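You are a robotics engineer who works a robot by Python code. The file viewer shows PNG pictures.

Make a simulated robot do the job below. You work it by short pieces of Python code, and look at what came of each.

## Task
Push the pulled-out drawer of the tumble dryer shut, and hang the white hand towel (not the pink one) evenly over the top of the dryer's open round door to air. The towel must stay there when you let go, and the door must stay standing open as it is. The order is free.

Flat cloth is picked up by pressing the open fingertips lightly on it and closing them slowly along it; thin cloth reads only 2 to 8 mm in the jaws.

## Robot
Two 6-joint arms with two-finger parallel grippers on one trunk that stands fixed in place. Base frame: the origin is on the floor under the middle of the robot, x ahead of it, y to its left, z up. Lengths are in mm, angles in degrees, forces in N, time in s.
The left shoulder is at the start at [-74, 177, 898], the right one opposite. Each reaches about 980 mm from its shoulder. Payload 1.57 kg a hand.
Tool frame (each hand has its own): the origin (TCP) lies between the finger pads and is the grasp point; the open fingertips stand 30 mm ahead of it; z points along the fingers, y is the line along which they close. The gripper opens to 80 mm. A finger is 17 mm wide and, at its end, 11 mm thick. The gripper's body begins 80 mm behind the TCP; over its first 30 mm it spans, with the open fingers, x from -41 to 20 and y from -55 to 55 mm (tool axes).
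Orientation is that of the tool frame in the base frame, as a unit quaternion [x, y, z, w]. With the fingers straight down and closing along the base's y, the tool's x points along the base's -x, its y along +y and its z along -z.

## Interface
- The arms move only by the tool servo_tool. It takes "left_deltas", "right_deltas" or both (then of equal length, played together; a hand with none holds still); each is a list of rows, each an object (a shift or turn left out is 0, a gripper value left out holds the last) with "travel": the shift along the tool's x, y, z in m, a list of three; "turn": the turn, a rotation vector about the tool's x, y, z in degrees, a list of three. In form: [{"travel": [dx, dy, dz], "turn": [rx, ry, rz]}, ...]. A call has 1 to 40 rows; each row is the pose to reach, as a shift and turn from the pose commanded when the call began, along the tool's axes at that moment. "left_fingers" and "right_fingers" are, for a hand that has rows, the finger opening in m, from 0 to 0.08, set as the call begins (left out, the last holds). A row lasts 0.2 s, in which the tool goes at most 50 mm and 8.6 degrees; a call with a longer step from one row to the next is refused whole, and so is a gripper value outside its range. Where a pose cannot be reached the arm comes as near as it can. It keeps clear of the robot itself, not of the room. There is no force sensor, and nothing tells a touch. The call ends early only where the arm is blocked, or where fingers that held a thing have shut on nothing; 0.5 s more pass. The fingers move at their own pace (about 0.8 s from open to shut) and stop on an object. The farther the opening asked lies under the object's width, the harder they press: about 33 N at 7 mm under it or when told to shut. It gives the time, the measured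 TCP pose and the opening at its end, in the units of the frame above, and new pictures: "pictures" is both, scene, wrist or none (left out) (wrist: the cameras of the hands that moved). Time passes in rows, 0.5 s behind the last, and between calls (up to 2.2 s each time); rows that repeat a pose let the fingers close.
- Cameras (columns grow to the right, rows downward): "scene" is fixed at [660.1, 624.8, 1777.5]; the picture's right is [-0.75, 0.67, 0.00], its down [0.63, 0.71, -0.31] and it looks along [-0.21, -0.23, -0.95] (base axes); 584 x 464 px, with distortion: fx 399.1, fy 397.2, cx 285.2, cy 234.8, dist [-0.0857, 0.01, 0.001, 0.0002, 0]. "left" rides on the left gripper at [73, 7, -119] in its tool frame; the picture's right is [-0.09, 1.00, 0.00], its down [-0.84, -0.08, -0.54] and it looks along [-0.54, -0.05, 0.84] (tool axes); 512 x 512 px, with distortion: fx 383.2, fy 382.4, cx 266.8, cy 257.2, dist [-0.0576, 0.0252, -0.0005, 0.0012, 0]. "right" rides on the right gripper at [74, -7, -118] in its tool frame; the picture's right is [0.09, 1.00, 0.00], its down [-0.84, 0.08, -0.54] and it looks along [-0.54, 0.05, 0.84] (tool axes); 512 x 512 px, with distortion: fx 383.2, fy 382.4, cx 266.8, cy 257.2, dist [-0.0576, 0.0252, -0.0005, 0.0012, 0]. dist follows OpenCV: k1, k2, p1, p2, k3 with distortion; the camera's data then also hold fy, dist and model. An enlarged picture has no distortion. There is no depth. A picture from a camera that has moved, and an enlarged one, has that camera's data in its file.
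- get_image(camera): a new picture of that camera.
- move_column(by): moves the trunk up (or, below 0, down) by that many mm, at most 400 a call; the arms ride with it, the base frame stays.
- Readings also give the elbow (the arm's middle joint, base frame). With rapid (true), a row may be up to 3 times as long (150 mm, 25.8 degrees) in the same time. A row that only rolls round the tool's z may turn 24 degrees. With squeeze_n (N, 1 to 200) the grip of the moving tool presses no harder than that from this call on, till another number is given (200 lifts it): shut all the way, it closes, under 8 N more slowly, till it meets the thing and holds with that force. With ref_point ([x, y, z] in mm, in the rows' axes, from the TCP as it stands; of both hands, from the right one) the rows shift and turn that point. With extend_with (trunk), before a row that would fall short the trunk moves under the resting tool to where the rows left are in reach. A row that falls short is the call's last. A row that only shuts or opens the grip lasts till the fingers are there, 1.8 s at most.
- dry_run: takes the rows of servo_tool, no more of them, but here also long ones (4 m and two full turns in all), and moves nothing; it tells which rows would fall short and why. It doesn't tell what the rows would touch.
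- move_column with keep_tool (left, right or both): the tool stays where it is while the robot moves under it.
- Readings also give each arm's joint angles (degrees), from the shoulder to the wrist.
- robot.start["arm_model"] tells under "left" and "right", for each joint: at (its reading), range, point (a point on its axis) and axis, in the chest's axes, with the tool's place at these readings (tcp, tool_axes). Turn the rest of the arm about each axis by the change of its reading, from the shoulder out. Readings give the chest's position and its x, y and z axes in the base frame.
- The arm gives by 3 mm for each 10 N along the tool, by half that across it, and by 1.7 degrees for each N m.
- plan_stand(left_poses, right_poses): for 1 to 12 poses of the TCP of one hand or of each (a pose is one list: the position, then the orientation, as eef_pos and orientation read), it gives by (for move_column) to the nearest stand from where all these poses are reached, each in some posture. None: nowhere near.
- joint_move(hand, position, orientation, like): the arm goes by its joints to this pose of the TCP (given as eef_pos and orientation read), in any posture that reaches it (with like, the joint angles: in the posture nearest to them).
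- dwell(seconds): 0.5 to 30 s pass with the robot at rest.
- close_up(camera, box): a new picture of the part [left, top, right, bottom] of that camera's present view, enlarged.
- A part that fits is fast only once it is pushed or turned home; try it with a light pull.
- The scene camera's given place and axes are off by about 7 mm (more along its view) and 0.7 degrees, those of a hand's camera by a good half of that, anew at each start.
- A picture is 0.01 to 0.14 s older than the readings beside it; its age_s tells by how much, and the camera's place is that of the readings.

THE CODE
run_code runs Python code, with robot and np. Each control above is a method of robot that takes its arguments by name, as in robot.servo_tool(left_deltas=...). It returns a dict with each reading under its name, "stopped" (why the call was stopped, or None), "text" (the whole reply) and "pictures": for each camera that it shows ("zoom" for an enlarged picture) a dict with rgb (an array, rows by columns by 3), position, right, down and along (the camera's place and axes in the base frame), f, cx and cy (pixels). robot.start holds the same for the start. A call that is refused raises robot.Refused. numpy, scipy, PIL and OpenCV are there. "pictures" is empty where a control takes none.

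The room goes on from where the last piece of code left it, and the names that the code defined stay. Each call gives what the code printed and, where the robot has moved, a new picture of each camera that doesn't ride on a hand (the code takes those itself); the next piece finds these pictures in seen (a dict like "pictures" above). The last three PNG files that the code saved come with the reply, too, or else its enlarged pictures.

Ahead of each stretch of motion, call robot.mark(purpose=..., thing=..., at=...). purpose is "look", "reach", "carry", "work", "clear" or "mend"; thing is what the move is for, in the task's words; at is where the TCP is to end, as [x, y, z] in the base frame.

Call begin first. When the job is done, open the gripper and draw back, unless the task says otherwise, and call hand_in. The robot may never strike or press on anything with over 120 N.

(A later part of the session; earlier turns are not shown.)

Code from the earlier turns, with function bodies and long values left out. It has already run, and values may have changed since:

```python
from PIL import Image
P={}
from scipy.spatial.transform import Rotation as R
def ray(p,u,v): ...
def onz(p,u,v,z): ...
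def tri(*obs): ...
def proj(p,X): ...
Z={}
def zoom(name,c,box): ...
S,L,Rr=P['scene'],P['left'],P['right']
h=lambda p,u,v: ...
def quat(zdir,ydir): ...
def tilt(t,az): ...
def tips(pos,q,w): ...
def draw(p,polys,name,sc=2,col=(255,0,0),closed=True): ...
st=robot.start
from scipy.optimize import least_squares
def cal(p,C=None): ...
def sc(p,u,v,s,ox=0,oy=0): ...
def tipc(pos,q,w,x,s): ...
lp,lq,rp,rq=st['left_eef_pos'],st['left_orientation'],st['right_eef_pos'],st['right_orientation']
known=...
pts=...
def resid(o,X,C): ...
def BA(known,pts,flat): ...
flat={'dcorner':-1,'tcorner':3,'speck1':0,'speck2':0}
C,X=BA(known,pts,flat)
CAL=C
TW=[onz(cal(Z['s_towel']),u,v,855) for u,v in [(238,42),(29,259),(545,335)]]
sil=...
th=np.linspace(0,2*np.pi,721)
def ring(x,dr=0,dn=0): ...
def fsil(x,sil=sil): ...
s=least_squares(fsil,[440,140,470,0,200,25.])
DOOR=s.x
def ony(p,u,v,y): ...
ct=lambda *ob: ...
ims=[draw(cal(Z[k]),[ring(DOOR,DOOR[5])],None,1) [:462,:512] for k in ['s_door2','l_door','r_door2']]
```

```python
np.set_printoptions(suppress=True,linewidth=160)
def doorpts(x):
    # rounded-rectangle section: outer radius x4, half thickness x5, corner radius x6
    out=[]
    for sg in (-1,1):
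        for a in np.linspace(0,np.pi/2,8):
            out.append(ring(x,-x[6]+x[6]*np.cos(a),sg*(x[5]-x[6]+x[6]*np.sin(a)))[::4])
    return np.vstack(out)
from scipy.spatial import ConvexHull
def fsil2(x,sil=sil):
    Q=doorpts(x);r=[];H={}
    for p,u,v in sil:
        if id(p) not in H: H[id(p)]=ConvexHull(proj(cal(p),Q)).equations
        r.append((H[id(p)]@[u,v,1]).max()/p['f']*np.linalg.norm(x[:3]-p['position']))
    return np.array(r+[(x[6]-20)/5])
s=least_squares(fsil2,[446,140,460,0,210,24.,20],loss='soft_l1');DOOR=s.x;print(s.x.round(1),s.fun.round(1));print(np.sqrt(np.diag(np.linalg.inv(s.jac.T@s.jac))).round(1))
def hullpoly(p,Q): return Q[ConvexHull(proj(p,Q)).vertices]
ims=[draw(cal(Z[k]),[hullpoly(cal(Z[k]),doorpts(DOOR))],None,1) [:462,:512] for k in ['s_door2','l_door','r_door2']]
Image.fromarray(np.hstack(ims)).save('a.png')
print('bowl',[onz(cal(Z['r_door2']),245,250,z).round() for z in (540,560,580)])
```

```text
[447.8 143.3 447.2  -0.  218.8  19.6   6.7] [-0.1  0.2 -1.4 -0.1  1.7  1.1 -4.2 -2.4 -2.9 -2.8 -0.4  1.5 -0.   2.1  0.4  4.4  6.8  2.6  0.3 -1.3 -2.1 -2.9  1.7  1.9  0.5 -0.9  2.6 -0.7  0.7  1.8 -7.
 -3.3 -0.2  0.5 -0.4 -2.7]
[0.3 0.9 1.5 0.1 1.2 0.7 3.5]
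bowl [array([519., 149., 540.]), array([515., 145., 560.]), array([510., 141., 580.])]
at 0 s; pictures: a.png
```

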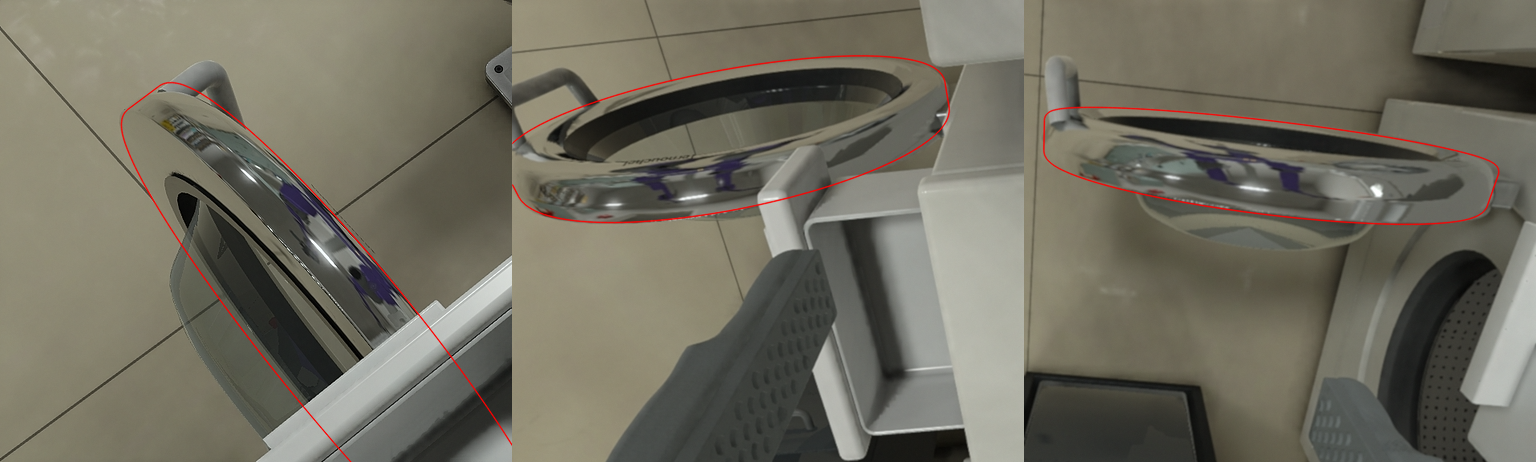

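```python
def zoom(name,c,box):
    r=robot.close_up(camera=c,box=box); p=r['pictures']['zoom']; p['cam']=c; Z[name]=p
    Image.fromarray(p['rgb']).save(name+'.png'); return p
def onx(p,u,v,x):
    o,w=ray(cal(p),u,v);return (o+w*(x-o[0])/w[0]).round(1)
print('body bottom corner',ct((Z['l_door4'],968-512,120),(Z['r_door4'],722-512,619-512)))
print([onx(Z['l_door4'],u-512,v,397) for u,v in [(968,120),(930,250),(903,326),(903,338),(882,345),(875,365)]])
print([onx(Z['r_door4'],u-512,v-512,397) for u,v in [(722,619),(1020,656)]])
print('box side top at front',onx(Z['r_drawer'],426,440,590),onx(Z['r_drawer'],511,443,590))
zoom('s_wdr','scene',[400,85,480,145]);zoom('l_dr5','left',[150,130,240,220]);zoom('l_dr6','left',[150,255,250,355]);
```

```text
body bottom corner (array([426.2, 348.1, 215.2]), [36.7, 36.7])
[array([397. , 397.6, 528.8]), array([397. , 401.1, 732.1]), array([397. , 400.9, 809.6]), array([397. , 402.2, 820.4]), array([397. , 396.5, 824.8]), array([397. , 396.6, 841. ])]
[array([397. , 414.5, -34.3]), array([397. , 587.8, 148.8])]
box side top at front [590.  320.6 812.9] [590.  363.  809.3]
at 0 s; pictures: s_wdr.png, l_dr5.png, l_dr6.png
```

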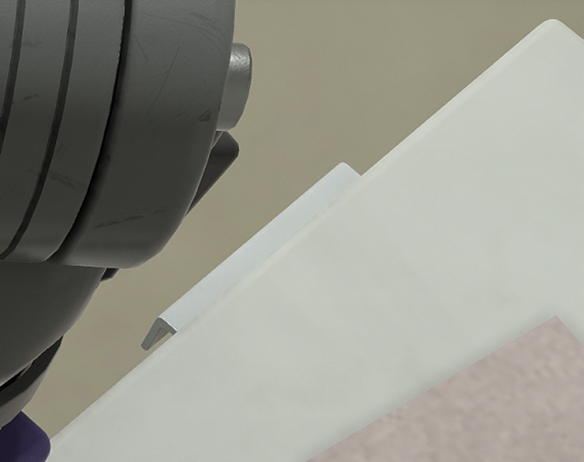

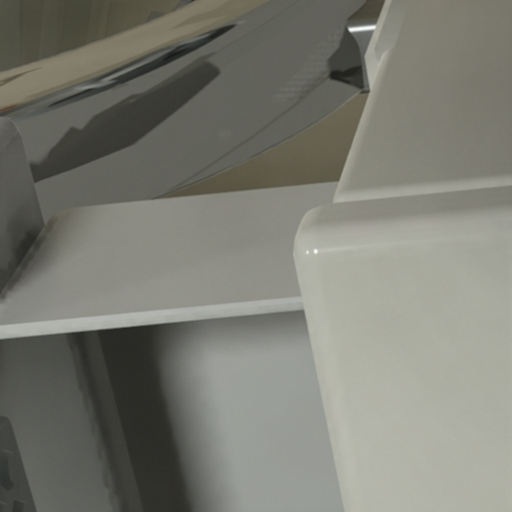

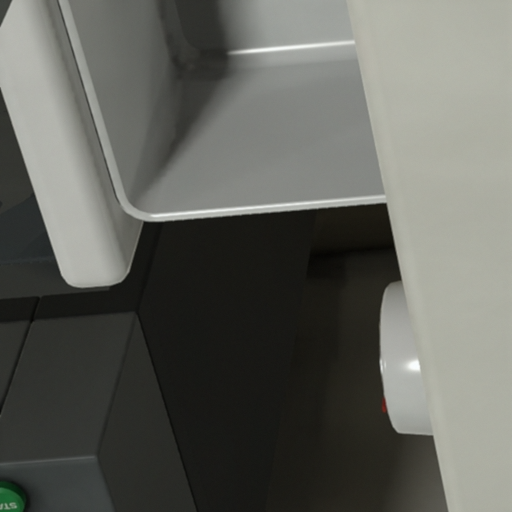

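```python
print('washer lip',onz(cal(Z['s_wdr']),342,162,765).round(),onz(cal(Z['s_wdr']),160,316,765).round(),'top edge',onz(cal(Z['s_wdr']),361,176,848).round())
print('washer handle',ct((Z['s_door'],492,218),h(L,355,28)))
from scipy.interpolate import PchipInterpolator, CubicSpline
from scipy.spatial.transform import RotationSpline, Slerp
CMD={s:(np.array(st[s+'_eef_pos'],float),R.from_quat(st[s+'_orientation'])) for s in ('left','right')}
def path(hand,wps,n=None,v=35,w=6.5,ease=True,start=None):
    p0,r0=start or CMD[hand]
    ps=np.array([p0]+[np.array(a,float) for a,b in wps]);rs=[r0]
    for a,b in wps: rs.append(b if b is not None else rs[-1])
    d=[max(np.linalg.norm(ps[i+1]-ps[i])/v,np.degrees((rs[i].inv()*rs[i+1]).magnitude())/w,1e-3) for i in range(len(wps))]
    t=np.r_[0,np.cumsum(d)]
    fp=PchipInterpolator(t,ps) if len(wps)>1 else (lambda s: ps[0]+np.outer(s/t[-1],ps[1]-ps[0]))
    fr=Slerp(t,R.concatenate(rs))
    n=n or int(np.ceil(t[-1]+(2 if ease else 0)))
    k=np.arange(n);sp=np.minimum(1,np.minimum(k+1,n-k)/3) if ease else np.ones(n)
    s=np.minimum(np.cumsum(sp)/sp.sum()*t[-1],t[-1])
    return list(zip(fp(s),[fr(x) for x in s]))
def rows(hand,poses):
    p0,r0=CMD[hand]
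    return [{'travel':[float(x) for x in r0.inv().apply(p-p0)/1000],'turn':[float(x) for x in np.degrees((r0.inv()*r).as_rotvec())]} for p,r in poses]
def sync(r,hands=('left','right')):
    for s in hands: CMD[s]=(np.array(r[s+'_eef_pos'],float),R.from_quat(r[s+'_orientation']))
LAST=st
def go(left=None,right=None,**kw):
    global LAST
    a={}
    if left:a['left_deltas']=rows('left',left)
    if right:a['right_deltas']=rows('right',right)
    r=robot.servo_tool(**a,**kw);LAST=r
    if left:CMD['left']=left[-1]
    if right:CMD['right']=right[-1]
    print(r['text'])
    for s,q in (('left',left),('right',right)):
        if q: print(s,'err',(np.array(r[s+'_eef_pos'])-q[-1][0]).round(1),np.degrees((R.from_quat(r[s+'_orientation'])*q[-1][1].inv()).as_rotvec()).round(2))
    if r['stopped']: print('STOPPED',r['stopped']);sync(r)
    for c,p in r['pictures'].items(): p['cam']=c
    return r
def dry(hand,poses):
    r=robot.dry_run(**{hand+'_deltas':rows(hand,poses)});print(r['text']);return r
Rpush=R.from_euler('x',55,degrees=True)*R.from_quat([0,1,0,0])
print(Rpush.as_matrix().round(2))
pre=np.array([502,248,812.])
dry('right',[(pre,Rpush),(pre+[0,125,0],Rpush)])
for t in (18,21,24,27,30):
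    zd=tilt(t,5);p=np.array([710,526,856])-30*zd
    r=robot.plan_stand(left_poses=[list(p)+list(quat(zd,[-.087,1,0]).as_quat())]);print(t,r['text'])
dry('left',[(p,quat(zd,[-.087,1,0]))]);
```

```text
washer lip [-215.  388.  765.] [-97. 388. 765.] top edge [-144.  416.  848.]
washer handle (array([242. , 337.2, 502.2]), [0.1, 0.1])
[[-1.    0.    0.  ]
 [ 0.    0.57  0.82]
 [ 0.    0.82 -0.57]]
every row is in reach
18 by: None
21 by: None
24 by: None
27 by: None
30 by: None
left hand would fall short: row 1 (row 1: the arm is stretched; short by 24.0 mm and 2.0 degrees; the last pose is in reach with the trunk moved by 50.0 mm; with extend_with the robot looks for a place from which the rows are in reach)
at 0 s; pictures: scene
```

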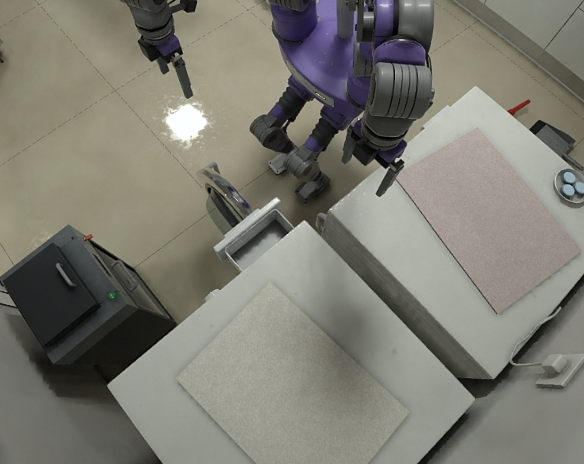

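```python
pre=np.array([502,246,808.])
robot.mark(purpose='reach',thing='pulled-out drawer of the tumble dryer',at=pre.tolist())
ps=path('right',[(pre,Rpush)],v=38);print(len(ps))
r=go(right=ps,right_fingers=0.0,pictures='wrist')
P['r1']=r['pictures']['right']
def pic(c,name):
    p=robot.get_image(camera=c)['pictures'][c];p['cam']=c;P[name]=p;return p
def show(p,name,s=2): Image.fromarray(p['rgb']).resize((p['rgb'].shape[1]*s,p['rgb'].shape[0]*s),Image.LANCZOS).save(name+'.png')
show(P['r1'],'r1');show(pic('left','l1'),'l1')
```

```text
12
t: 2.9
left_eef_pos: [322.4, 466.0, 1130.2]
left_orientation: [0.0, 1.0, 0.0, 0.0]
left_grip_width: 80.2
left_joint angles: [43.7, 9.9, 0.0, 55.7, 7.5, 82.1, -44.2]
left_elbow: [30.1, 217.5, 1222.2]
right_eef_pos: [502.2, 246.8, 808.2]
right_orientation: [0.002, 0.887, 0.462, -0.001]
right_grip_width: 0.1
right_joint angles: [-23.5, 39.2, 0.0, 113.0, 51.5, 64.8, 5.7]
right_elbow: [175.1, -92.2, 1122.0]
right joints allow a turn about the tool's z of: [160.0, -170.0]
trunk travel left (down, up): [-180.0, 147.0]
chest position: [-103.7, -0.3, 904.0]
chest axes: [[0.9822, 0.0, -0.1878], [0.0, 1.0, 0.0], [0.1878, 0.0, 0.9822]]
right err [0.2 0.8 0.2] [ 0.03  0.21 -0.15]
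at 3 s; pictures: scene, r1.png, l1.png
```

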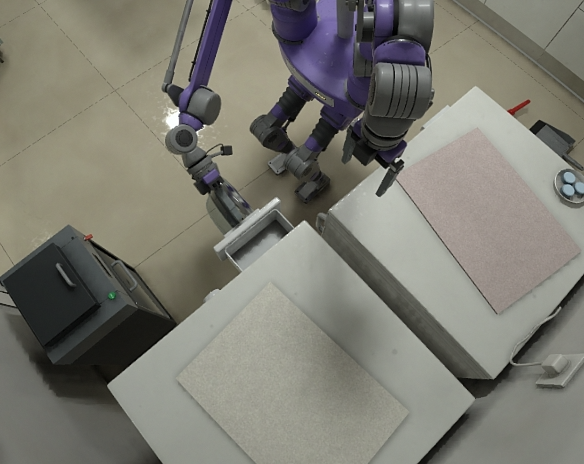

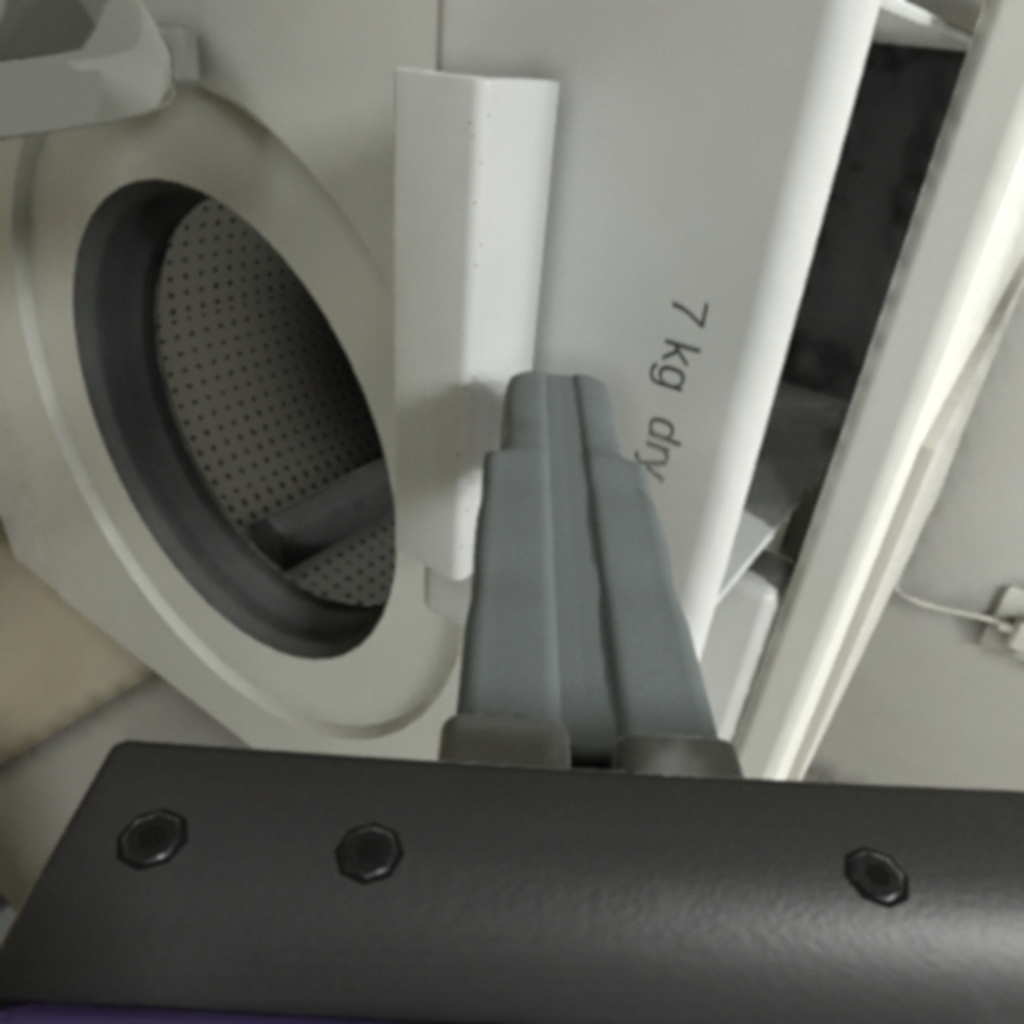

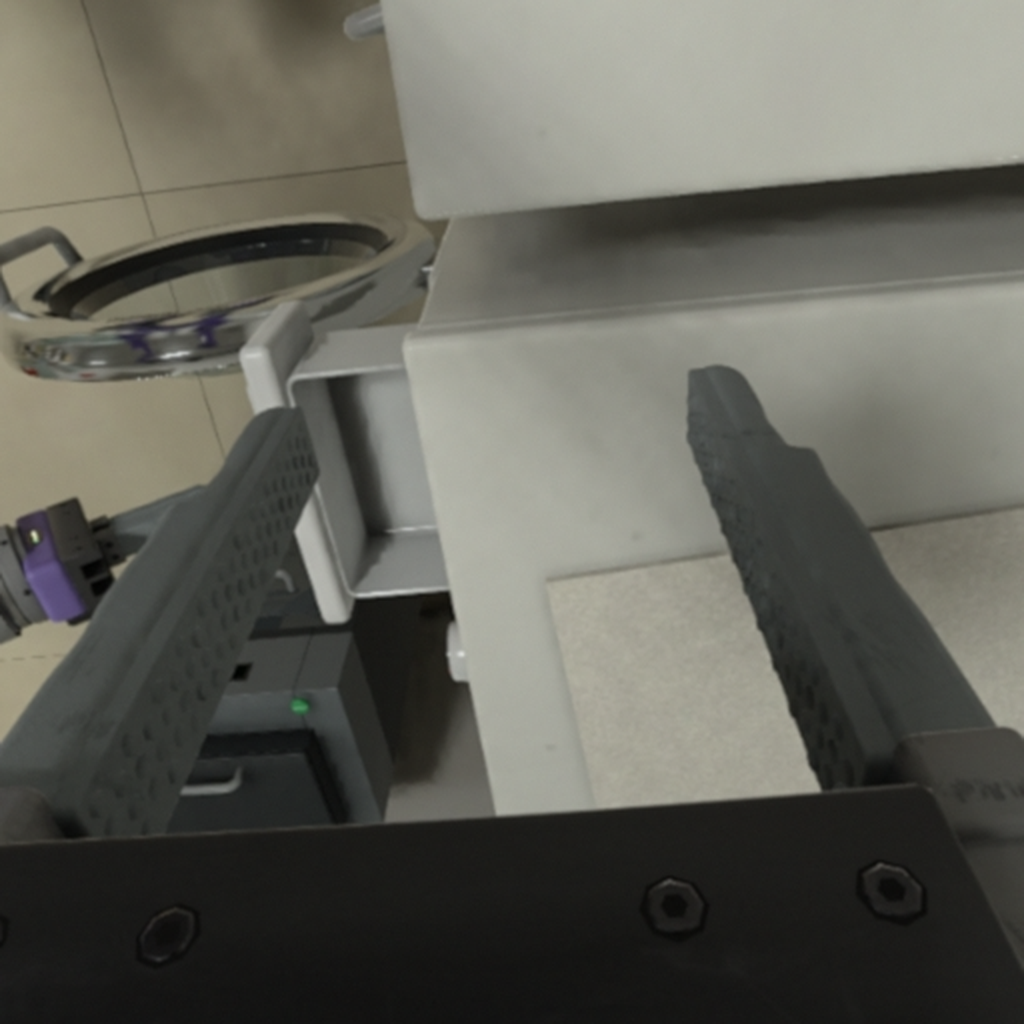

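```python
zoom('r1_t','right',[412,190,512,290]);zoom('r1_slot','right',[330,210,460,340]);zoom('r1_h','right',[0,0,290,290]);
```

```text
at 3 s; pictures: r1_t.png, r1_slot.png, r1_h.png
```

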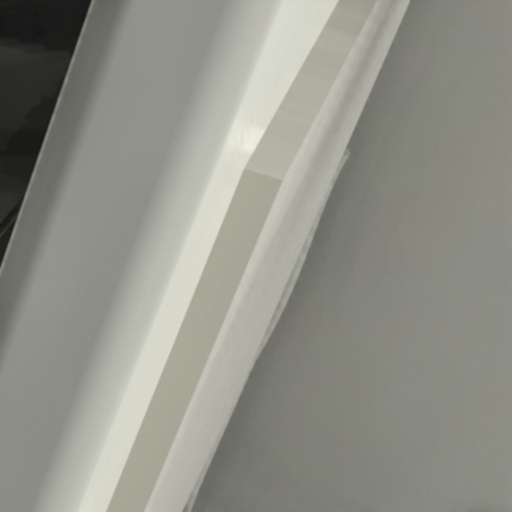

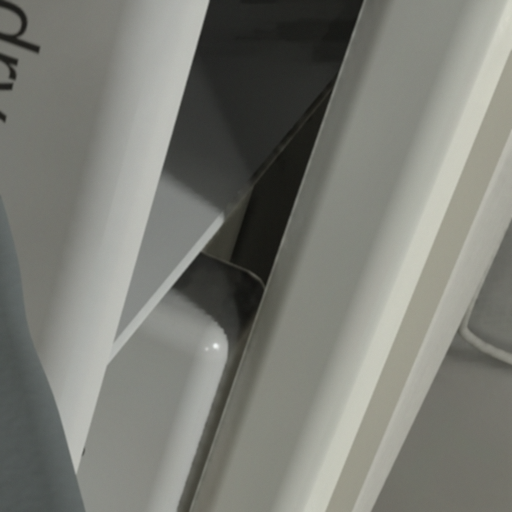

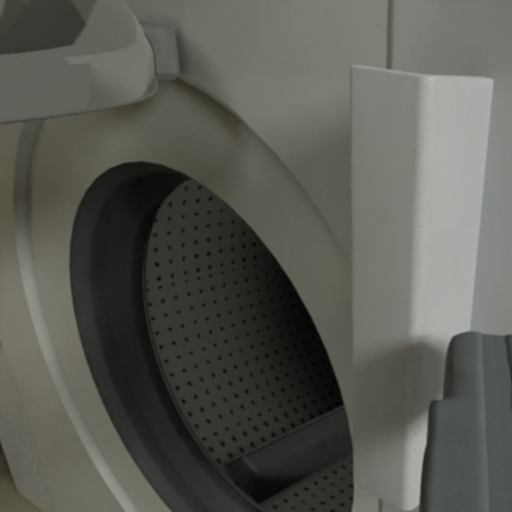

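```python
pts['tcorner'].append((Z['r1_t'],281,180))
pts['lipn']=[(Z['s_drawer'],283,94),(Z['r_drawer'],394,64),(Z['r1_h'],424,75)]
pts['lipf']=[(Z['s_drawer'],108,234),(Z['r_drawer'],292,327),h(P['r1'],457,580)]
pts['lipn2']=[(Z['r_drawer'],454,70),(Z['r1_h'],492,79)]
pts['lipn3']=[(Z['r_drawer'],370,54),(Z['r1_h'],352,66)]
pts['hinge2']=[(Z['r_door4'],962-512,773-512),(Z['r1_h'],176,29)]
pts['hinge3']=[(Z['r_door4'],950-512,815-512),(Z['r1_h'],180,77)]
pts['seven']=[(Z['r_drawer'],472,193),h(P['r1'],707,302)]
flat['tcorner']=6
CAL,X=BA(known,pts,flat)
print('towel bottom corner',ony(Z['r1_t'],246,169,X['tcorner'][1]),ony(Z['r1_t'],281,180,X['tcorner'][1]))
print('panel corner',[onx(Z['r1_slot'],u,v,610) for u,v in [(213,347),(262,283)]])
print('drum ring',[ony(P['r1'],u/2,v/2,390) for u,v in [(75,300),(140,180),(320,658),(385,450)]])
```

```text
scene [-1.46 -1.02  7.51  0.26  0.24 -0.38]
left [ 6.4  -0.27  4.46 -0.33  0.37  0.42]
right [-3.82  6.8  -0.11  0.47  0.34  0.05]
dcorner [394.8 401.6 850.2] [0.8, 0.3]
tcorner [556.7 462.4 856.9] [0.0, 0.3, 0.3]
speck1 [724.  450.  850.8] [0.8, 0.5]
speck2 [530.5 521.5 851.4] [0.7, 0.5]
dr_near [397.3 301.6 824.1] [0.5, 0.2]
dr_far [599.3 302.3 828. ] [2.1, 0.0, 0.7]
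green [911.4 140.1 606.4] [0.5, 0.5, 0.3]
wcorner [329.1 418.4 849.1] [1.0, 0.4]
floor [ 409.9 -128.1    0.1] [0.5, 0.4]
hinge [441.9 364.  509.4] [0.5, 0.5]
lipn [439.2 269.5 766.8] [0.4, 0.5, 0.2]
lipf [558.2 270.7 766.9] [0.4, 0.8, 0.6]
lipn2 [439.1 293.2 769.1] [0.2, 0.1]
lipn3 [439.4 269.5 745.9] [0.0, 0.0]
hinge2 [440.4 382.6 517.6] [0.4, 0.3]
hinge3 [463.5 395.9 496.6] [0.4, 0.3]
seven [476.1 293.9 810.9] [1.0, 0.6]
known [0.5, 0.5, 0.3, 1.4, 0.9, 0.8, 0.7, 1.1, 0.3, 0.7, 0.8, 0.6, 0.5]
top 851.0732634658366 1.2457117493561918
towel bottom corner [556.6 462.4 851.3] [556.6 462.4 856.7]
panel corner [array([610. , 397.1, 824.1]), array([610. , 426.9, 824.6])]
drum ring [array([608.2, 390. , 337. ]), array([516.3, 390. , 440.4]), array([795.6, 390. , 563.6]), array([616.1, 390. , 625.5])]
at 3 s; pictures: none, as the robot has not moved
```

```python
end=np.array([502,370,808.])
robot.mark(purpose='work',thing='pulled-out drawer of the tumble dryer',at=end.tolist())
ys=[254,264,276,290,305,320,334,346,356,363,367.5,370]
r=go(right=[(np.array([502,y,808.]),Rpush) for y in ys],pictures='wrist')
P['r2']=r['pictures']['right'];show(P['r2'],'r2')
zoom('l_dr7','left',[150,120,260,230]);zoom('s_dr7','scene',[205,190,315,280]);
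```

```text
t: 5.5
left_eef_pos: [322.0, 466.5, 1131.0]
left_orientation: [0.0, 1.0, 0.001, 0.0]
left_grip_width: 80.2
left_joint angles: [43.7, 9.9, 0.0, 55.7, 7.5, 82.2, -44.2]
left_elbow: [33.4, 214.7, 1225.0]
right_eef_pos: [502.1, 367.0, 806.6]
right_orientation: [0.001, 0.888, 0.46, 0.0]
right_grip_width: 0.1
right_joint angles: [-33.1, 49.4, 0.0, 104.8, 47.7, 57.5, 12.9]
right_elbow: [182.4, -30.7, 1077.3]
right joints allow a turn about the tool's z of: [160.0, -180.0]
trunk travel left (down, up): [-180.0, 147.0]
chest position: [-103.3, -0.9, 904.1]
chest axes: [[0.9822, 0.0001, -0.1878], [0.0, 1.0, 0.0009], [0.1878, -0.0009, 0.9822]]
right err [ 0.1 -3.  -1.4] [-0.23  0.05 -0.1 ]
at 6 s; pictures: scene, r2.png, l_dr7.png, s_dr7.png
```

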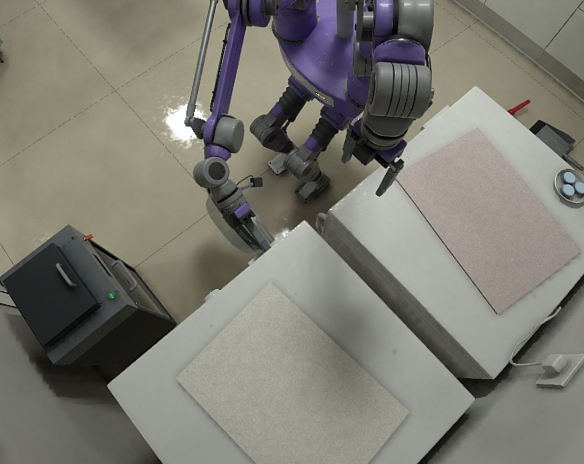

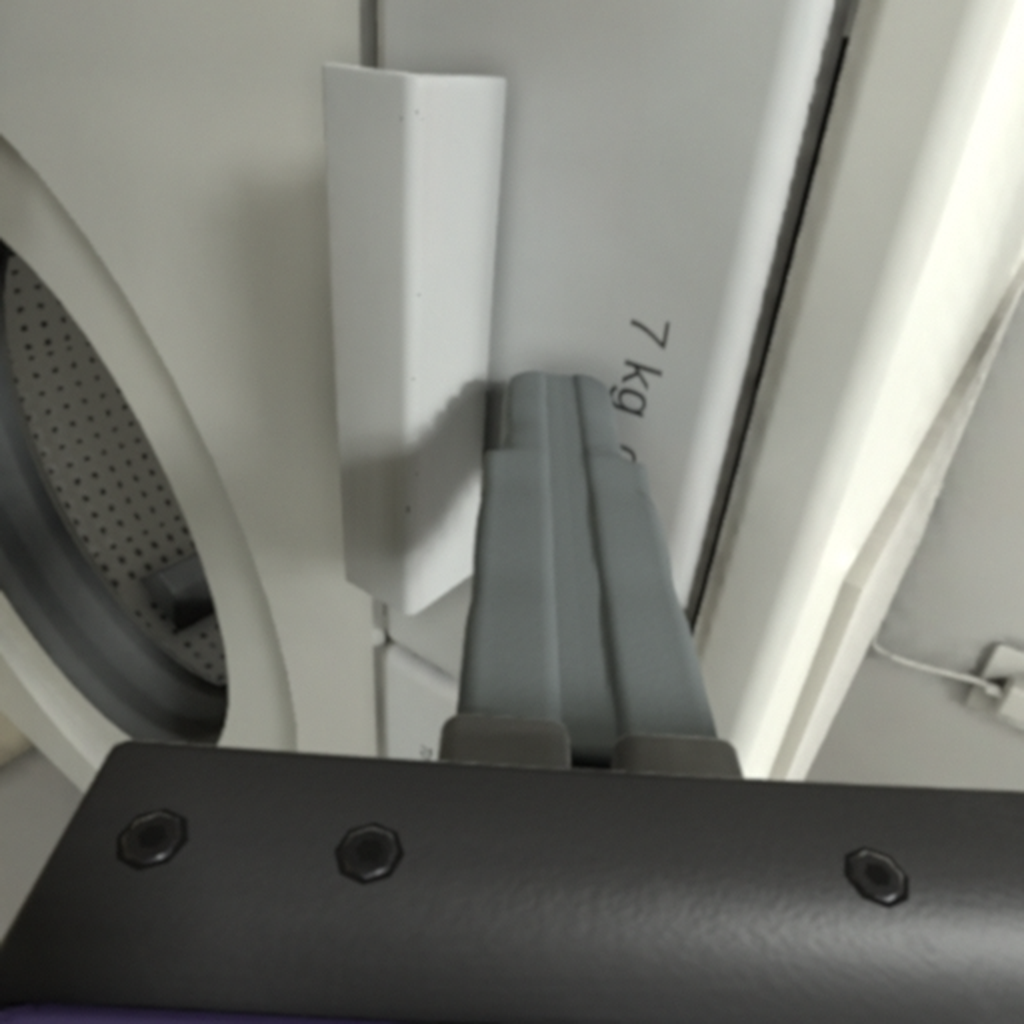

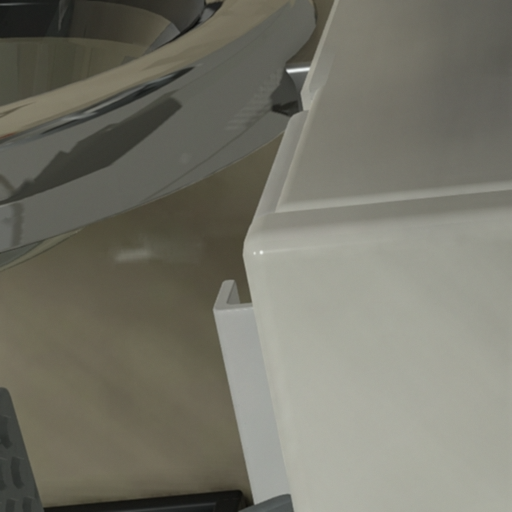

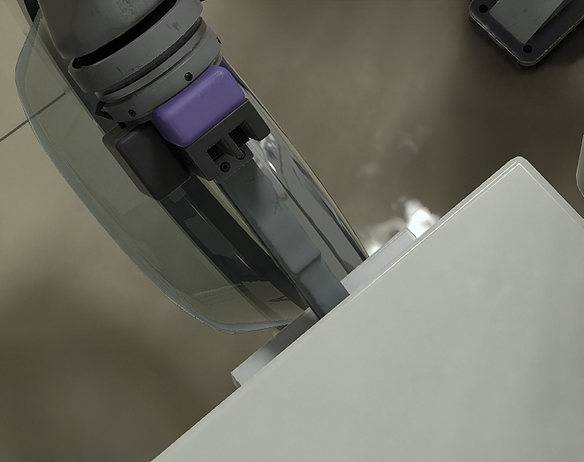

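```python
park=np.array([500,-140,900.])
robot.mark(purpose='clear',thing='drawer of the tumble dryer',at=park.tolist())
r=go(right=[(np.array([502,y,z]),Rpush) for y,z in [(355,809.),(330,812.),(300,818.)]],pictures='wrist')
P['r3']=r['pictures']['right'];show(P['r3'],'r3')
TW=[onz(cal(Z['s_towel']),u,v,856.8) for u,v in [(238,42),(29,259),(545,335)]]
ex=(TW[1]-TW[0]);W=np.linalg.norm(ex);ex/=W;ey=(TW[2]-TW[0]);LEN=np.linalg.norm(ey);ey/=LEN
print(np.round(TW,1),W,LEN,ex,ey)
G=(TW[0]+TW[1])/2+ey*56;print('G',G)
for t in (15,20,24,27,30,35,40):
    zd=tilt(t,5);p=G-30*zd+[0,0,2]
    print(t,end=' ');dry('left',[(p,quat(zd,[-.087,1,0]))])
Rpark=R.from_euler('z',14,degrees=True)*Rpush
dry('right',[(park,Rpark)]);
```

```text
t: 6.7
left_eef_pos: [322.5, 467.4, 1128.1]
left_orientation: [0.0, 1.0, 0.0, 0.0]
left_grip_width: 80.2
left_joint angles: [43.7, 9.9, 0.0, 55.7, 7.5, 82.2, -44.2]
left_elbow: [33.4, 214.7, 1225.0]
right_eef_pos: [499.0, 300.6, 817.5]
right_orientation: [0.001, 0.887, 0.461, 0.0]
right_grip_width: 0.1
right_joint angles: [-28.1, 42.0, 0.0, 109.1, 50.0, 61.2, 8.9]
right_elbow: [172.9, -70.2, 1113.3]
right joints allow a turn about the tool's z of: [160.0, -180.0]
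trunk travel left (down, up): [-180.0, 147.0]
chest position: [-103.1, 0.5, 902.7]
chest axes: [[0.9822, -0.0001, -0.1879], [0.0, 1.0, -0.0001], [0.1879, 0.0001, 0.9822]]
right err [-3.   0.6 -0.5] [-0.08  0.05 -0.1 ]
[[556.  461.6 856.8]
 [854.2 490.1 856.8]
 [520.5 876.7 856.8]] 299.5361562129302 416.6290326314159 [0.99544765 0.09530988 0.        ] [-0.08533718  0.99635213  0.        ]
G [700.35662956 531.66828681 856.8       ]
15 left hand would fall short: row 1 (row 1: the arm is stretched; short by 157.0 mm and 5.0 degrees; no clear posture reaches the last pose from here; with extend_with the robot looks for a place from which the rows are in reach)
20 left hand would fall short: row 1 (row 1: the arm is stretched; short by 115.0 mm and 6.0 degrees; the last pose is in reach with the trunk moved by 100.0 mm; with extend_with the robot looks for a place from which the rows are in reach)
24 left hand would fall short: row 1 (row 1: the arm is stretched; short by 74.0 mm and 4.0 degrees; the last pose is in reach with the trunk moved by 100.0 mm; with extend_with the robot looks for a place from which the rows are in reach)
27 left hand would fall short: row 1 (row 1: the arm is stretched; short by 44.0 mm and 3.0 degrees; the last pose is in reach with the trunk moved by 50.0 mm; with extend_with the robot looks for a place from which the rows are in reach)
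30 left hand would fall short: row 1 (row 1: the arm is stretched; short by 10.0 mm and 1.0 degrees; the last pose is in reach with the trunk moved by 50.0 mm; with extend_with the robot looks for a place from which the rows are in reach)
35 every row is in reach
40 every row is in reach
every row is in reach
at 7 s; pictures: scene, r3.png
```

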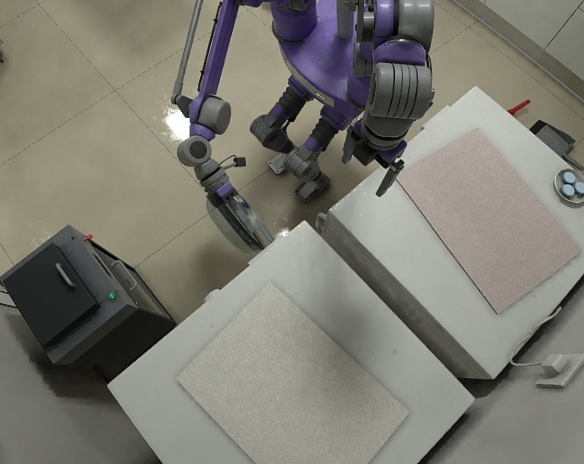

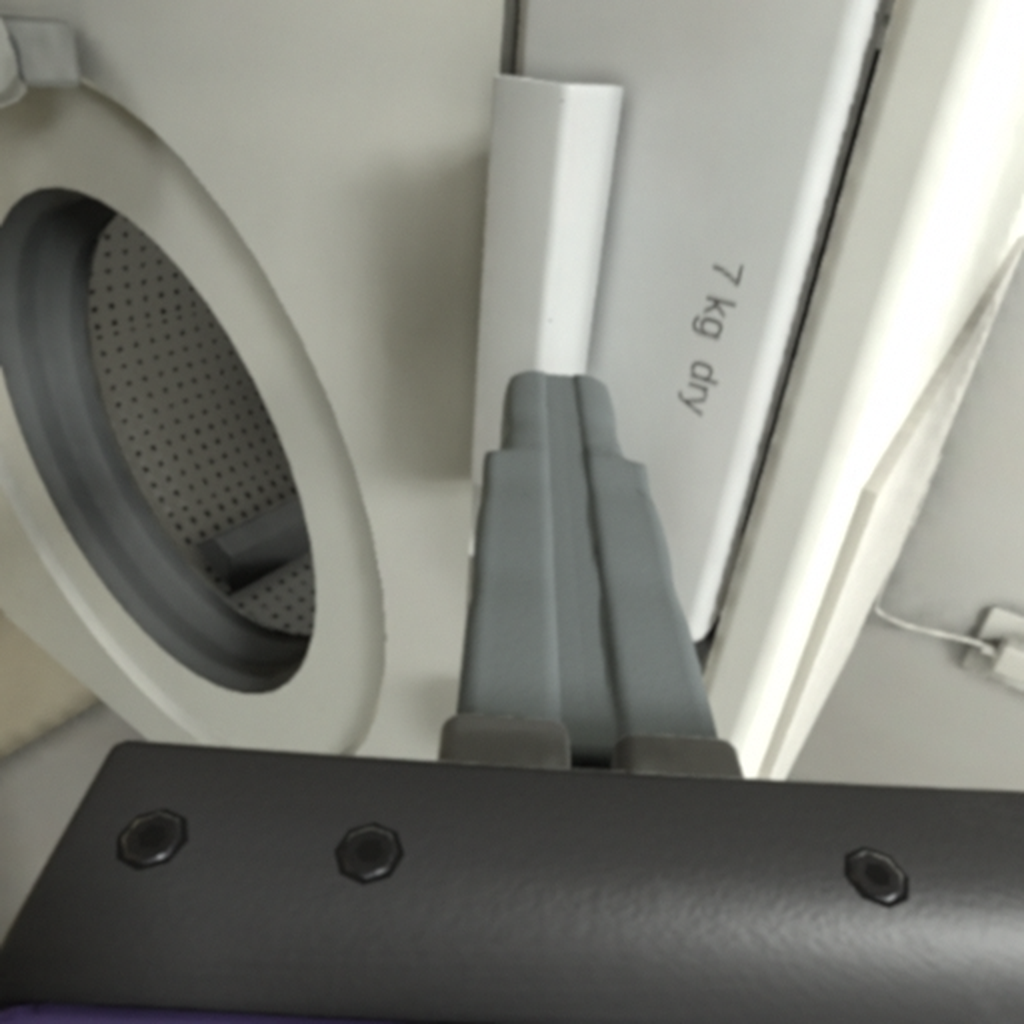

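```python
robot.mark(purpose='reach',thing='white hand towel',at=[692,531,884])
r=robot.move_column(by=100,keep_tool='left');print(r['text']);sync(r);LAST=r
def ik(hand,p,rot,chest=None,axes=None):
    c=np.array(chest if chest is not None else LAST['chest position']);A=np.array(axes if axes is not None else LAST['chest axes'])
    sg=1 if hand=='left' else -1
    M=A@rot.as_matrix();w=A@(np.array(p)-c)-220*M[:,2]-[30,sg*176.6,0]
    az=np.arctan2(w[1],w[0]);rr=np.hypot(w[0],w[1])-100;d=np.hypot(rr,w[2]);a,b=343.2,316.8
    if d>a+b: return 'far %.0f'%d
    th=np.arctan2(rr,w[2]);q2=th-np.arccos((a*a+d*d-b*b)/(2*a*d));q4=th+np.arccos((b*b+d*d-a*a)/(2*b*d))
    er=np.array([np.cos(az),np.sin(az),0]);et=np.array([-np.sin(az),np.cos(az),0]);z=M[:,2]
    q6=np.arccos(z@er);q5=np.arctan2(z@et,-z[2]);ax=np.cross(er,z);ax/=np.linalg.norm(ax)
    q7=np.arctan2(np.cross(ax,M[:,1])@z,ax@M[:,1])
    return np.r_[np.degrees([sg*az,q2,q4,-sg*q5,q6,-sg*q7]),d].round(1)
print(ik('left',*CMD['left']),ik('right',*CMD['right']))
for t in (20,24,27,30):
    zd=tilt(t,5.2);p=G+7*ex-30*zd+[0,0,2];q=quat(zd,np.cross([0,0,1],zd))
    print(t,ik('left',p,q),end=' ');dry('left',[(p+[0,0,40],q),(p,q)])
```

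```text
t: 8.9
left_eef_pos: [320.9, 467.7, 1127.8]
left_orientation: [0.0, 1.0, 0.0, 0.0]
left_grip_width: 80.2
left_joint angles: [42.1, 3.6, 0.0, 80.0, 5.3, 84.2, -42.3]
left_elbow: [10.1, 191.7, 1337.0]
right_eef_pos: [501.0, 301.5, 917.7]
right_orientation: [0.001, 0.887, 0.461, 0.0]
right_grip_width: 0.1
right_joint angles: [-28.7, 42.3, 0.0, 115.2, 50.1, 62.4, 11.7]
right_elbow: [188.3, -64.6, 1218.4]
trunk travel left (down, up): [-280.0, 47.0]
chest position: [-82.4, -1.4, 1002.8]
chest axes: [[0.9907, 0.0, -0.1362], [0.0, 1.0, 0.0], [0.1362, 0.0, 0.9907]]
[ 42.2   3.9  80.1   5.3  84.2 -42.5 519.5] [-28.9  42.5 114.8  50.   62.3  11.9 533.1]
20 far 669 left hand would fall short: row 1, 2 (row 1: the arm is stretched; short by 28.0 mm and 1.0 degrees; no clear posture reaches the last pose from here; it does with the tool turned by [22.0, -19.0, 7.0] degrees about the base axes; with extend_with the robot looks for a place from which the rows are in reach)
24 [ 28.5  66.5  82.6  14.4  61.3 -26.9 653.5] every row is in reach
27 [ 28.8  61.7  88.6  16.2  58.8 -28.  641.9] every row is in reach
30 [ 29.2  58.6  93.   18.1  56.2 -29.3 630.5] every row is in reach
at 9 s; pictures: scene
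```

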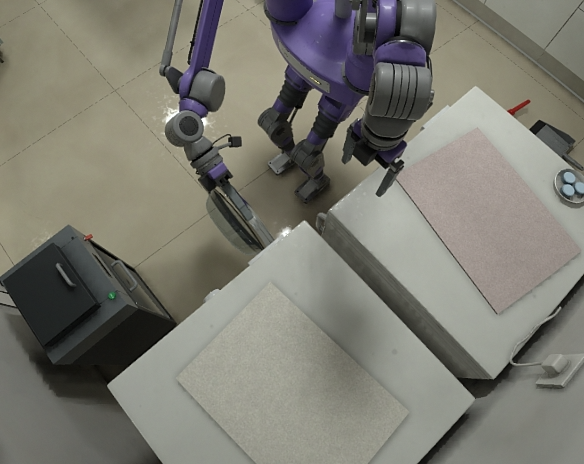

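```python
zd=tilt(28,5.2);Rg=quat(zd,np.cross([0,0,1],zd))
tipG=G+6*ex;tipG[2]=856.5
pg=tipG-30*zd
park=np.array([500,-140,950.])
print(ik('right',park,Rpark),pg)
robot.mark(purpose='reach',thing='white hand towel',at=pg.round().tolist())
pl=path('left',[(pg-45*zd,Rg)],n=14);pr=path('right',[(park,Rpark)],n=14)
r=go(left=pl,right=pr,right_fingers=0.08,pictures='wrist')
P['l4']=r['pictures']['left'];P['r4']=r['pictures']['right'];show(P['l4'],'l4');show(P['r4'],'r4')
```

```text
[ 13.3  36.2 112.1  51.4 107.3 -22.8 520.6] [692.30313332 530.9636635  882.98842779]
t: 12.2
left_eef_pos: [674.1, 528.1, 924.4]
left_orientation: [-0.043, 0.969, 0.009, 0.243]
left_grip_width: 80.2
left_joint angles: [29.8, 52.9, 0.0, 90.7, 17.5, 58.1, -29.5]
left_elbow: [210.9, 310.8, 1172.3]
right_eef_pos: [503.5, -139.9, 946.7]
right_orientation: [-0.111, 0.88, 0.458, -0.055]
right_grip_width: 80.0
right_joint angles: [13.4, 36.8, 0.0, 112.0, 51.4, 107.3, -23.3]
right_elbow: [183.7, -219.7, 1244.6]
left joints allow a turn about the tool's z of: [140.0, -200.0]
right joints allow a turn about the tool's z of: [190.0, -150.0]
trunk travel left (down, up): [-280.0, 47.0]
chest position: [-82.1, -1.5, 1002.9]
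chest axes: [[0.9906, -0.0001, -0.1365], [0.0001, 1.0, 0.0], [0.1365, -0.0001, 0.9906]]
left err [ 2.8 -0.9  1.7] [-0.18 -0.16 -0.17]
right err [ 3.5  0.1 -3.3] [ 0.02 -0.28  0.23]
at 12 s; pictures: scene, l4.png, r4.png
```

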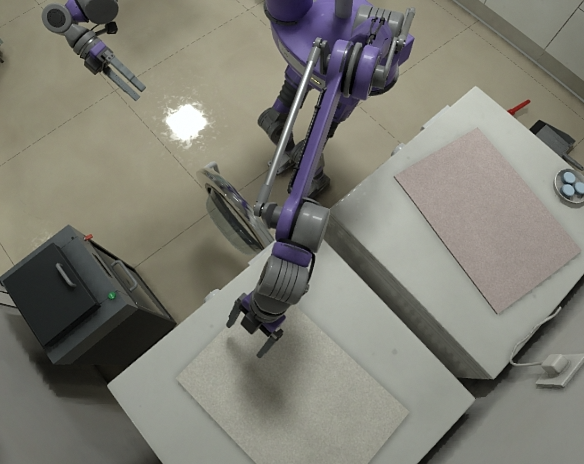

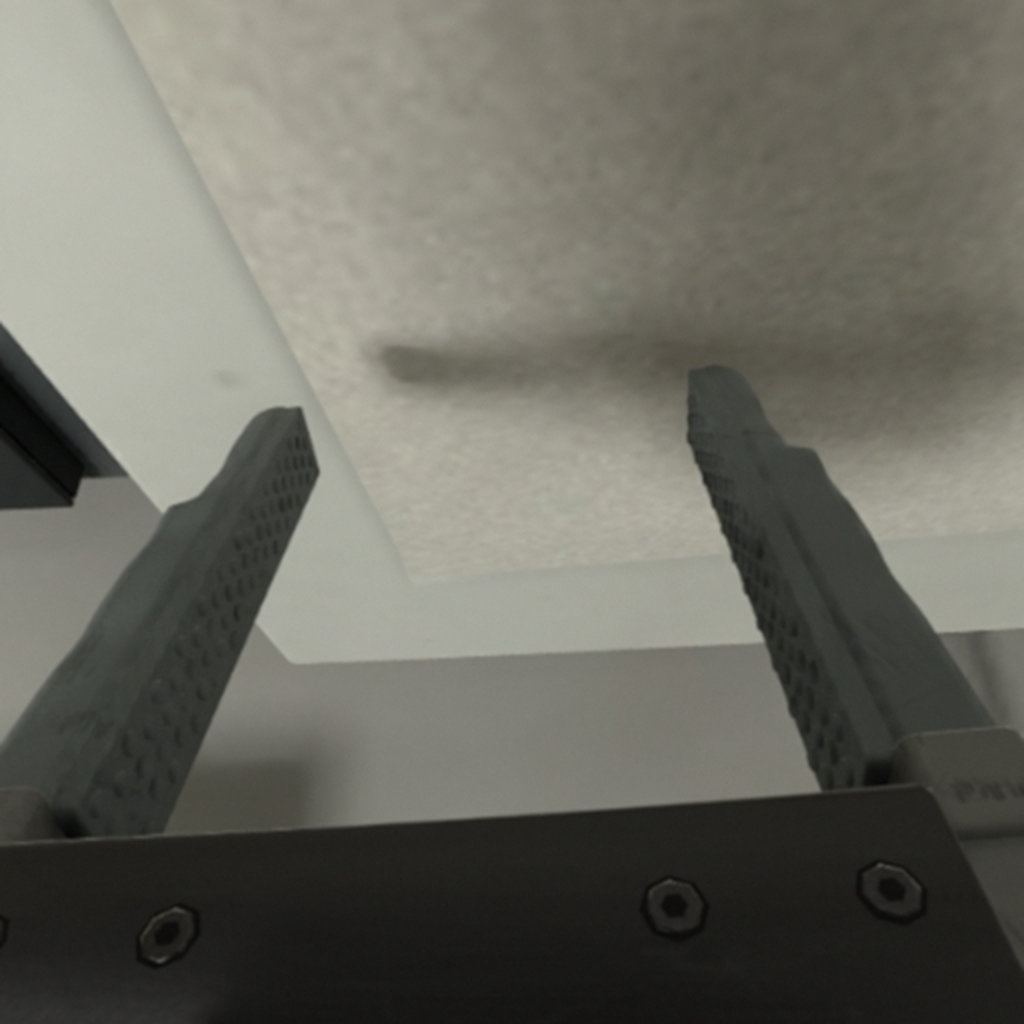

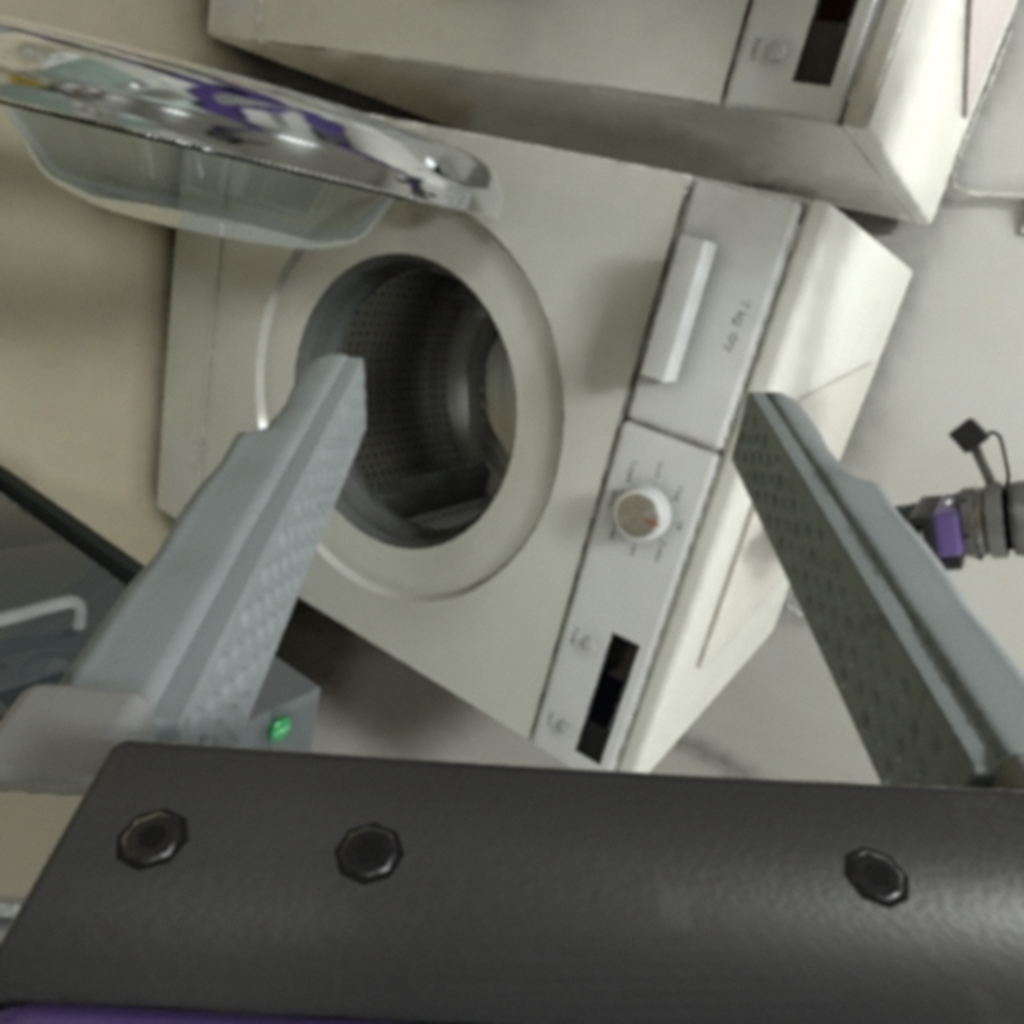

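```python
pts['speck1'].append(h(P['l4'],228,377))
pts['tfar']=[(Z['s_towel'],29,259),h(P['l4'],414,584),h(P['r4'],701,666)];flat['tfar']=6
pts['green'].append(h(P['r4'],280,728))
pts['tback']=[(Z['s_towel'],545,335),h(P['r4'],870,364)];flat['tback']=6
pts['dback']=[h(S,950,798),h(P['r4'],911,271)];flat['dback']=-1
CAL,X=BA(known,pts,flat)
E=[onz(cal(P['l4']),u/2,v/2,X['tcorner'][2]) for u,v in [(112,0),(232,240),(300,370),(414,584)]]
print(np.round(E,1),[round(float((tipG-e)@ey),1) for e in E],(tipG-X['tcorner'])@ex,(tipG-X['tfar'])@ex)
ringpts=np.array([ony(P['r4'],u/2,v/2,396) for u,v in [(564,420),(545,300),(500,235),(540,530),(490,585),(425,601),(360,585),(254,380),(270,295)]])
s=least_squares(lambda x:np.hypot(ringpts[:,0]-x[0],ringpts[:,2]-x[1])-x[2],[690,450,220]);print('front ring',s.x,s.fun.round(1))
zoom('r4_d','right',[0,0,270,160]);zoom('r4_d2','right',[160,40,280,160]);
```

```text
scene [-2.64 -2.22  4.96  0.13  0.32 -0.38]
left [ 5.87 -0.44  3.62 -0.4   0.56  0.37]
right [-4.14  6.51  0.23  0.38  0.45  0.08]
dcorner [395.  402.3 850.9] [0.5, 0.2]
tcorner [557.3 463.4 857.3] [0.2, 0.1, 0.5]
speck1 [725.8 452.7 851.3] [0.5, 1.9, 1.1]
speck2 [530.9 522.6 852.1] [0.4, 0.3]
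dr_near [397.8 302.3 824.3] [0.3, 0.2]
dr_far [600.1 303.2 828.1] [2.2, 0.1, 0.9]
green [913.5 141.5 606.9] [0.7, 1.0, 0.4, 1.1]
wcorner [329.3 418.9 849. ] [1.3, 0.5]
floor [ 412.  -125.8    0.1] [0.5, 0.5]
hinge [442.7 365.4 509.2] [0.4, 0.4]
lipn [439.5 270.3 766.2] [0.3, 0.5, 0.3]
lipf [559.  271.6 766.4] [0.5, 0.7, 0.5]
lipn2 [439.4 294.3 768.5] [0.0, 0.0]
lipn3 [439.7 270.6 745. ] [0.2, 0.1]
hinge2 [441.2 384.7 515.8] [0.3, 0.2]
hinge3 [464.5 398.7 494. ] [0.3, 0.2]
seven [476.5 294.9 810.5] [1.1, 0.6]
tfar [855.  490.6 859.5] [0.5, 1.0, 0.9]
tback [522.5 878.6 857.7] [0.7, 1.1]
dback [392.  962.1 851.1] [0.3, 0.6]
known [0.8, 0.8, 0.7, 1.5, 0.7, 0.6, 0.6, 1.0, 0.2, 0.8, 1.1, 0.6, 0.6]
top 851.9110947190984 1.1085107427618002
[[622.4 469.3 857.3]
 [672.5 472.8 857.3]
 [717.2 476.7 857.3]
 [862.3 489.6 857.3]] [55.5, 56.3, 56.2, 55.8] 154.88981880180148 -144.0457771929071
front ring [687.36456157 451.78180134 231.30045417] [-3.9  1.2  0.3  2.1  2.7 -2.1 -0.7  1.4 -1. ]
at 12 s; pictures: r4_d.png, r4_d2.png
```

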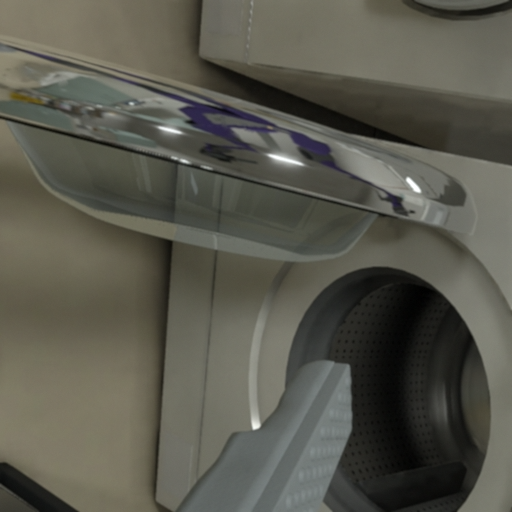

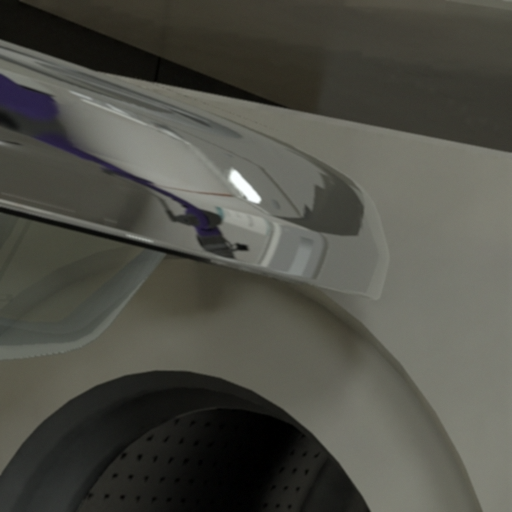

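```python
sil2=sil+[(Z['r4_d2'],u,v) for u,v in [(200,105),(300,150),(360,188),(381,225),(387,260),(379,298),(250,270),(100,232)]]+[(Z['r4_d'],u,v) for u,v in [(30,42),(200,84),(30,124),(200,169)]]
def doorpts(x):
    out=[]
    for sg,cr in ((-1,x[6]),(1,x[7])):
        for a in np.linspace(0,np.pi/2,8):
            out.append(ring(x,-cr+cr*np.cos(a),sg*(x[5]-cr+cr*np.sin(a)))[::4])
    return np.vstack(out)
s=least_squares(lambda x:fsil2(x,sil2),[446,143,452,0,218,23.,25,5],loss='soft_l1');DOOR=s.x;print(s.x.round(1),'top',s.x[2]+s.x[4],s.fun.round(1))
r=go(left=[(pg-d*zd,Rg) for d in (35,22,12,6,2.5,0)],pictures='wrist')
P['l5']=r['pictures']['left'];show(P['l5'],'l5')
print(tips(r['left_eef_pos'],r['left_orientation'],80).round(1))
```

```text
[443.2 149.7 448.    0.3 222.3  21.2  36.4   5. ] top 670.2225521816391 [-0.  -0.2 -1.9 -1.7  1.5  1.4 -4.1 -2.9 -2.7  0.5  2.3 -3.5 -1.   1.6 -0.1  3.2  5.3  0.7 -0.2 -1.2 -1.6 -2.3 -0.   0.1  1.   0.   0.2 -0.7  0.3  1.6  2.2
 -1.7 -0.5 -0.6 -0.4  0.8 -1.3  0.2 -0.  -0.3  0.9  0.6  0.2 -0.4  3.3  0.   1.7  3.3]
t: 13.9
left_eef_pos: [693.7, 530.9, 884.3]
left_orientation: [-0.043, 0.969, 0.009, 0.244]
left_grip_width: 80.2
left_joint angles: [28.9, 59.9, 0.0, 91.0, 17.0, 57.8, -28.5]
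left_elbow: [226.9, 317.2, 1136.5]
right_eef_pos: [503.5, -139.9, 946.7]
right_orientation: [-0.111, 0.88, 0.458, -0.055]
right_grip_width: 80.0
right_joint angles: [13.4, 36.8, 0.0, 112.0, 51.3, 107.3, -23.2]
right_elbow: [183.7, -219.7, 1244.6]
left joints allow a turn about the tool's z of: [140.0, -200.0]
trunk travel left (down, up): [-280.0, 47.0]
chest position: [-82.1, -1.5, 1002.9]
chest axes: [[0.9907, 0.0, -0.1364], [0.0, 1.0, 0.0001], [0.1364, -0.0001, 0.9907]]
left err [ 1.4 -0.1  1.3] [-0.18 -0.28 -0.17]
[[718.8 492.9 862. ]
 [703.9 491.5 854. ]
 [704.9 480.6 854. ]
 [719.8 481.9 862.1]
 [711.8 572.6 861.8]
 [696.9 571.2 853.7]
 [695.9 582.2 853.7]
 [710.8 583.5 861.7]]
at 14 s; pictures: scene, l5.png
```

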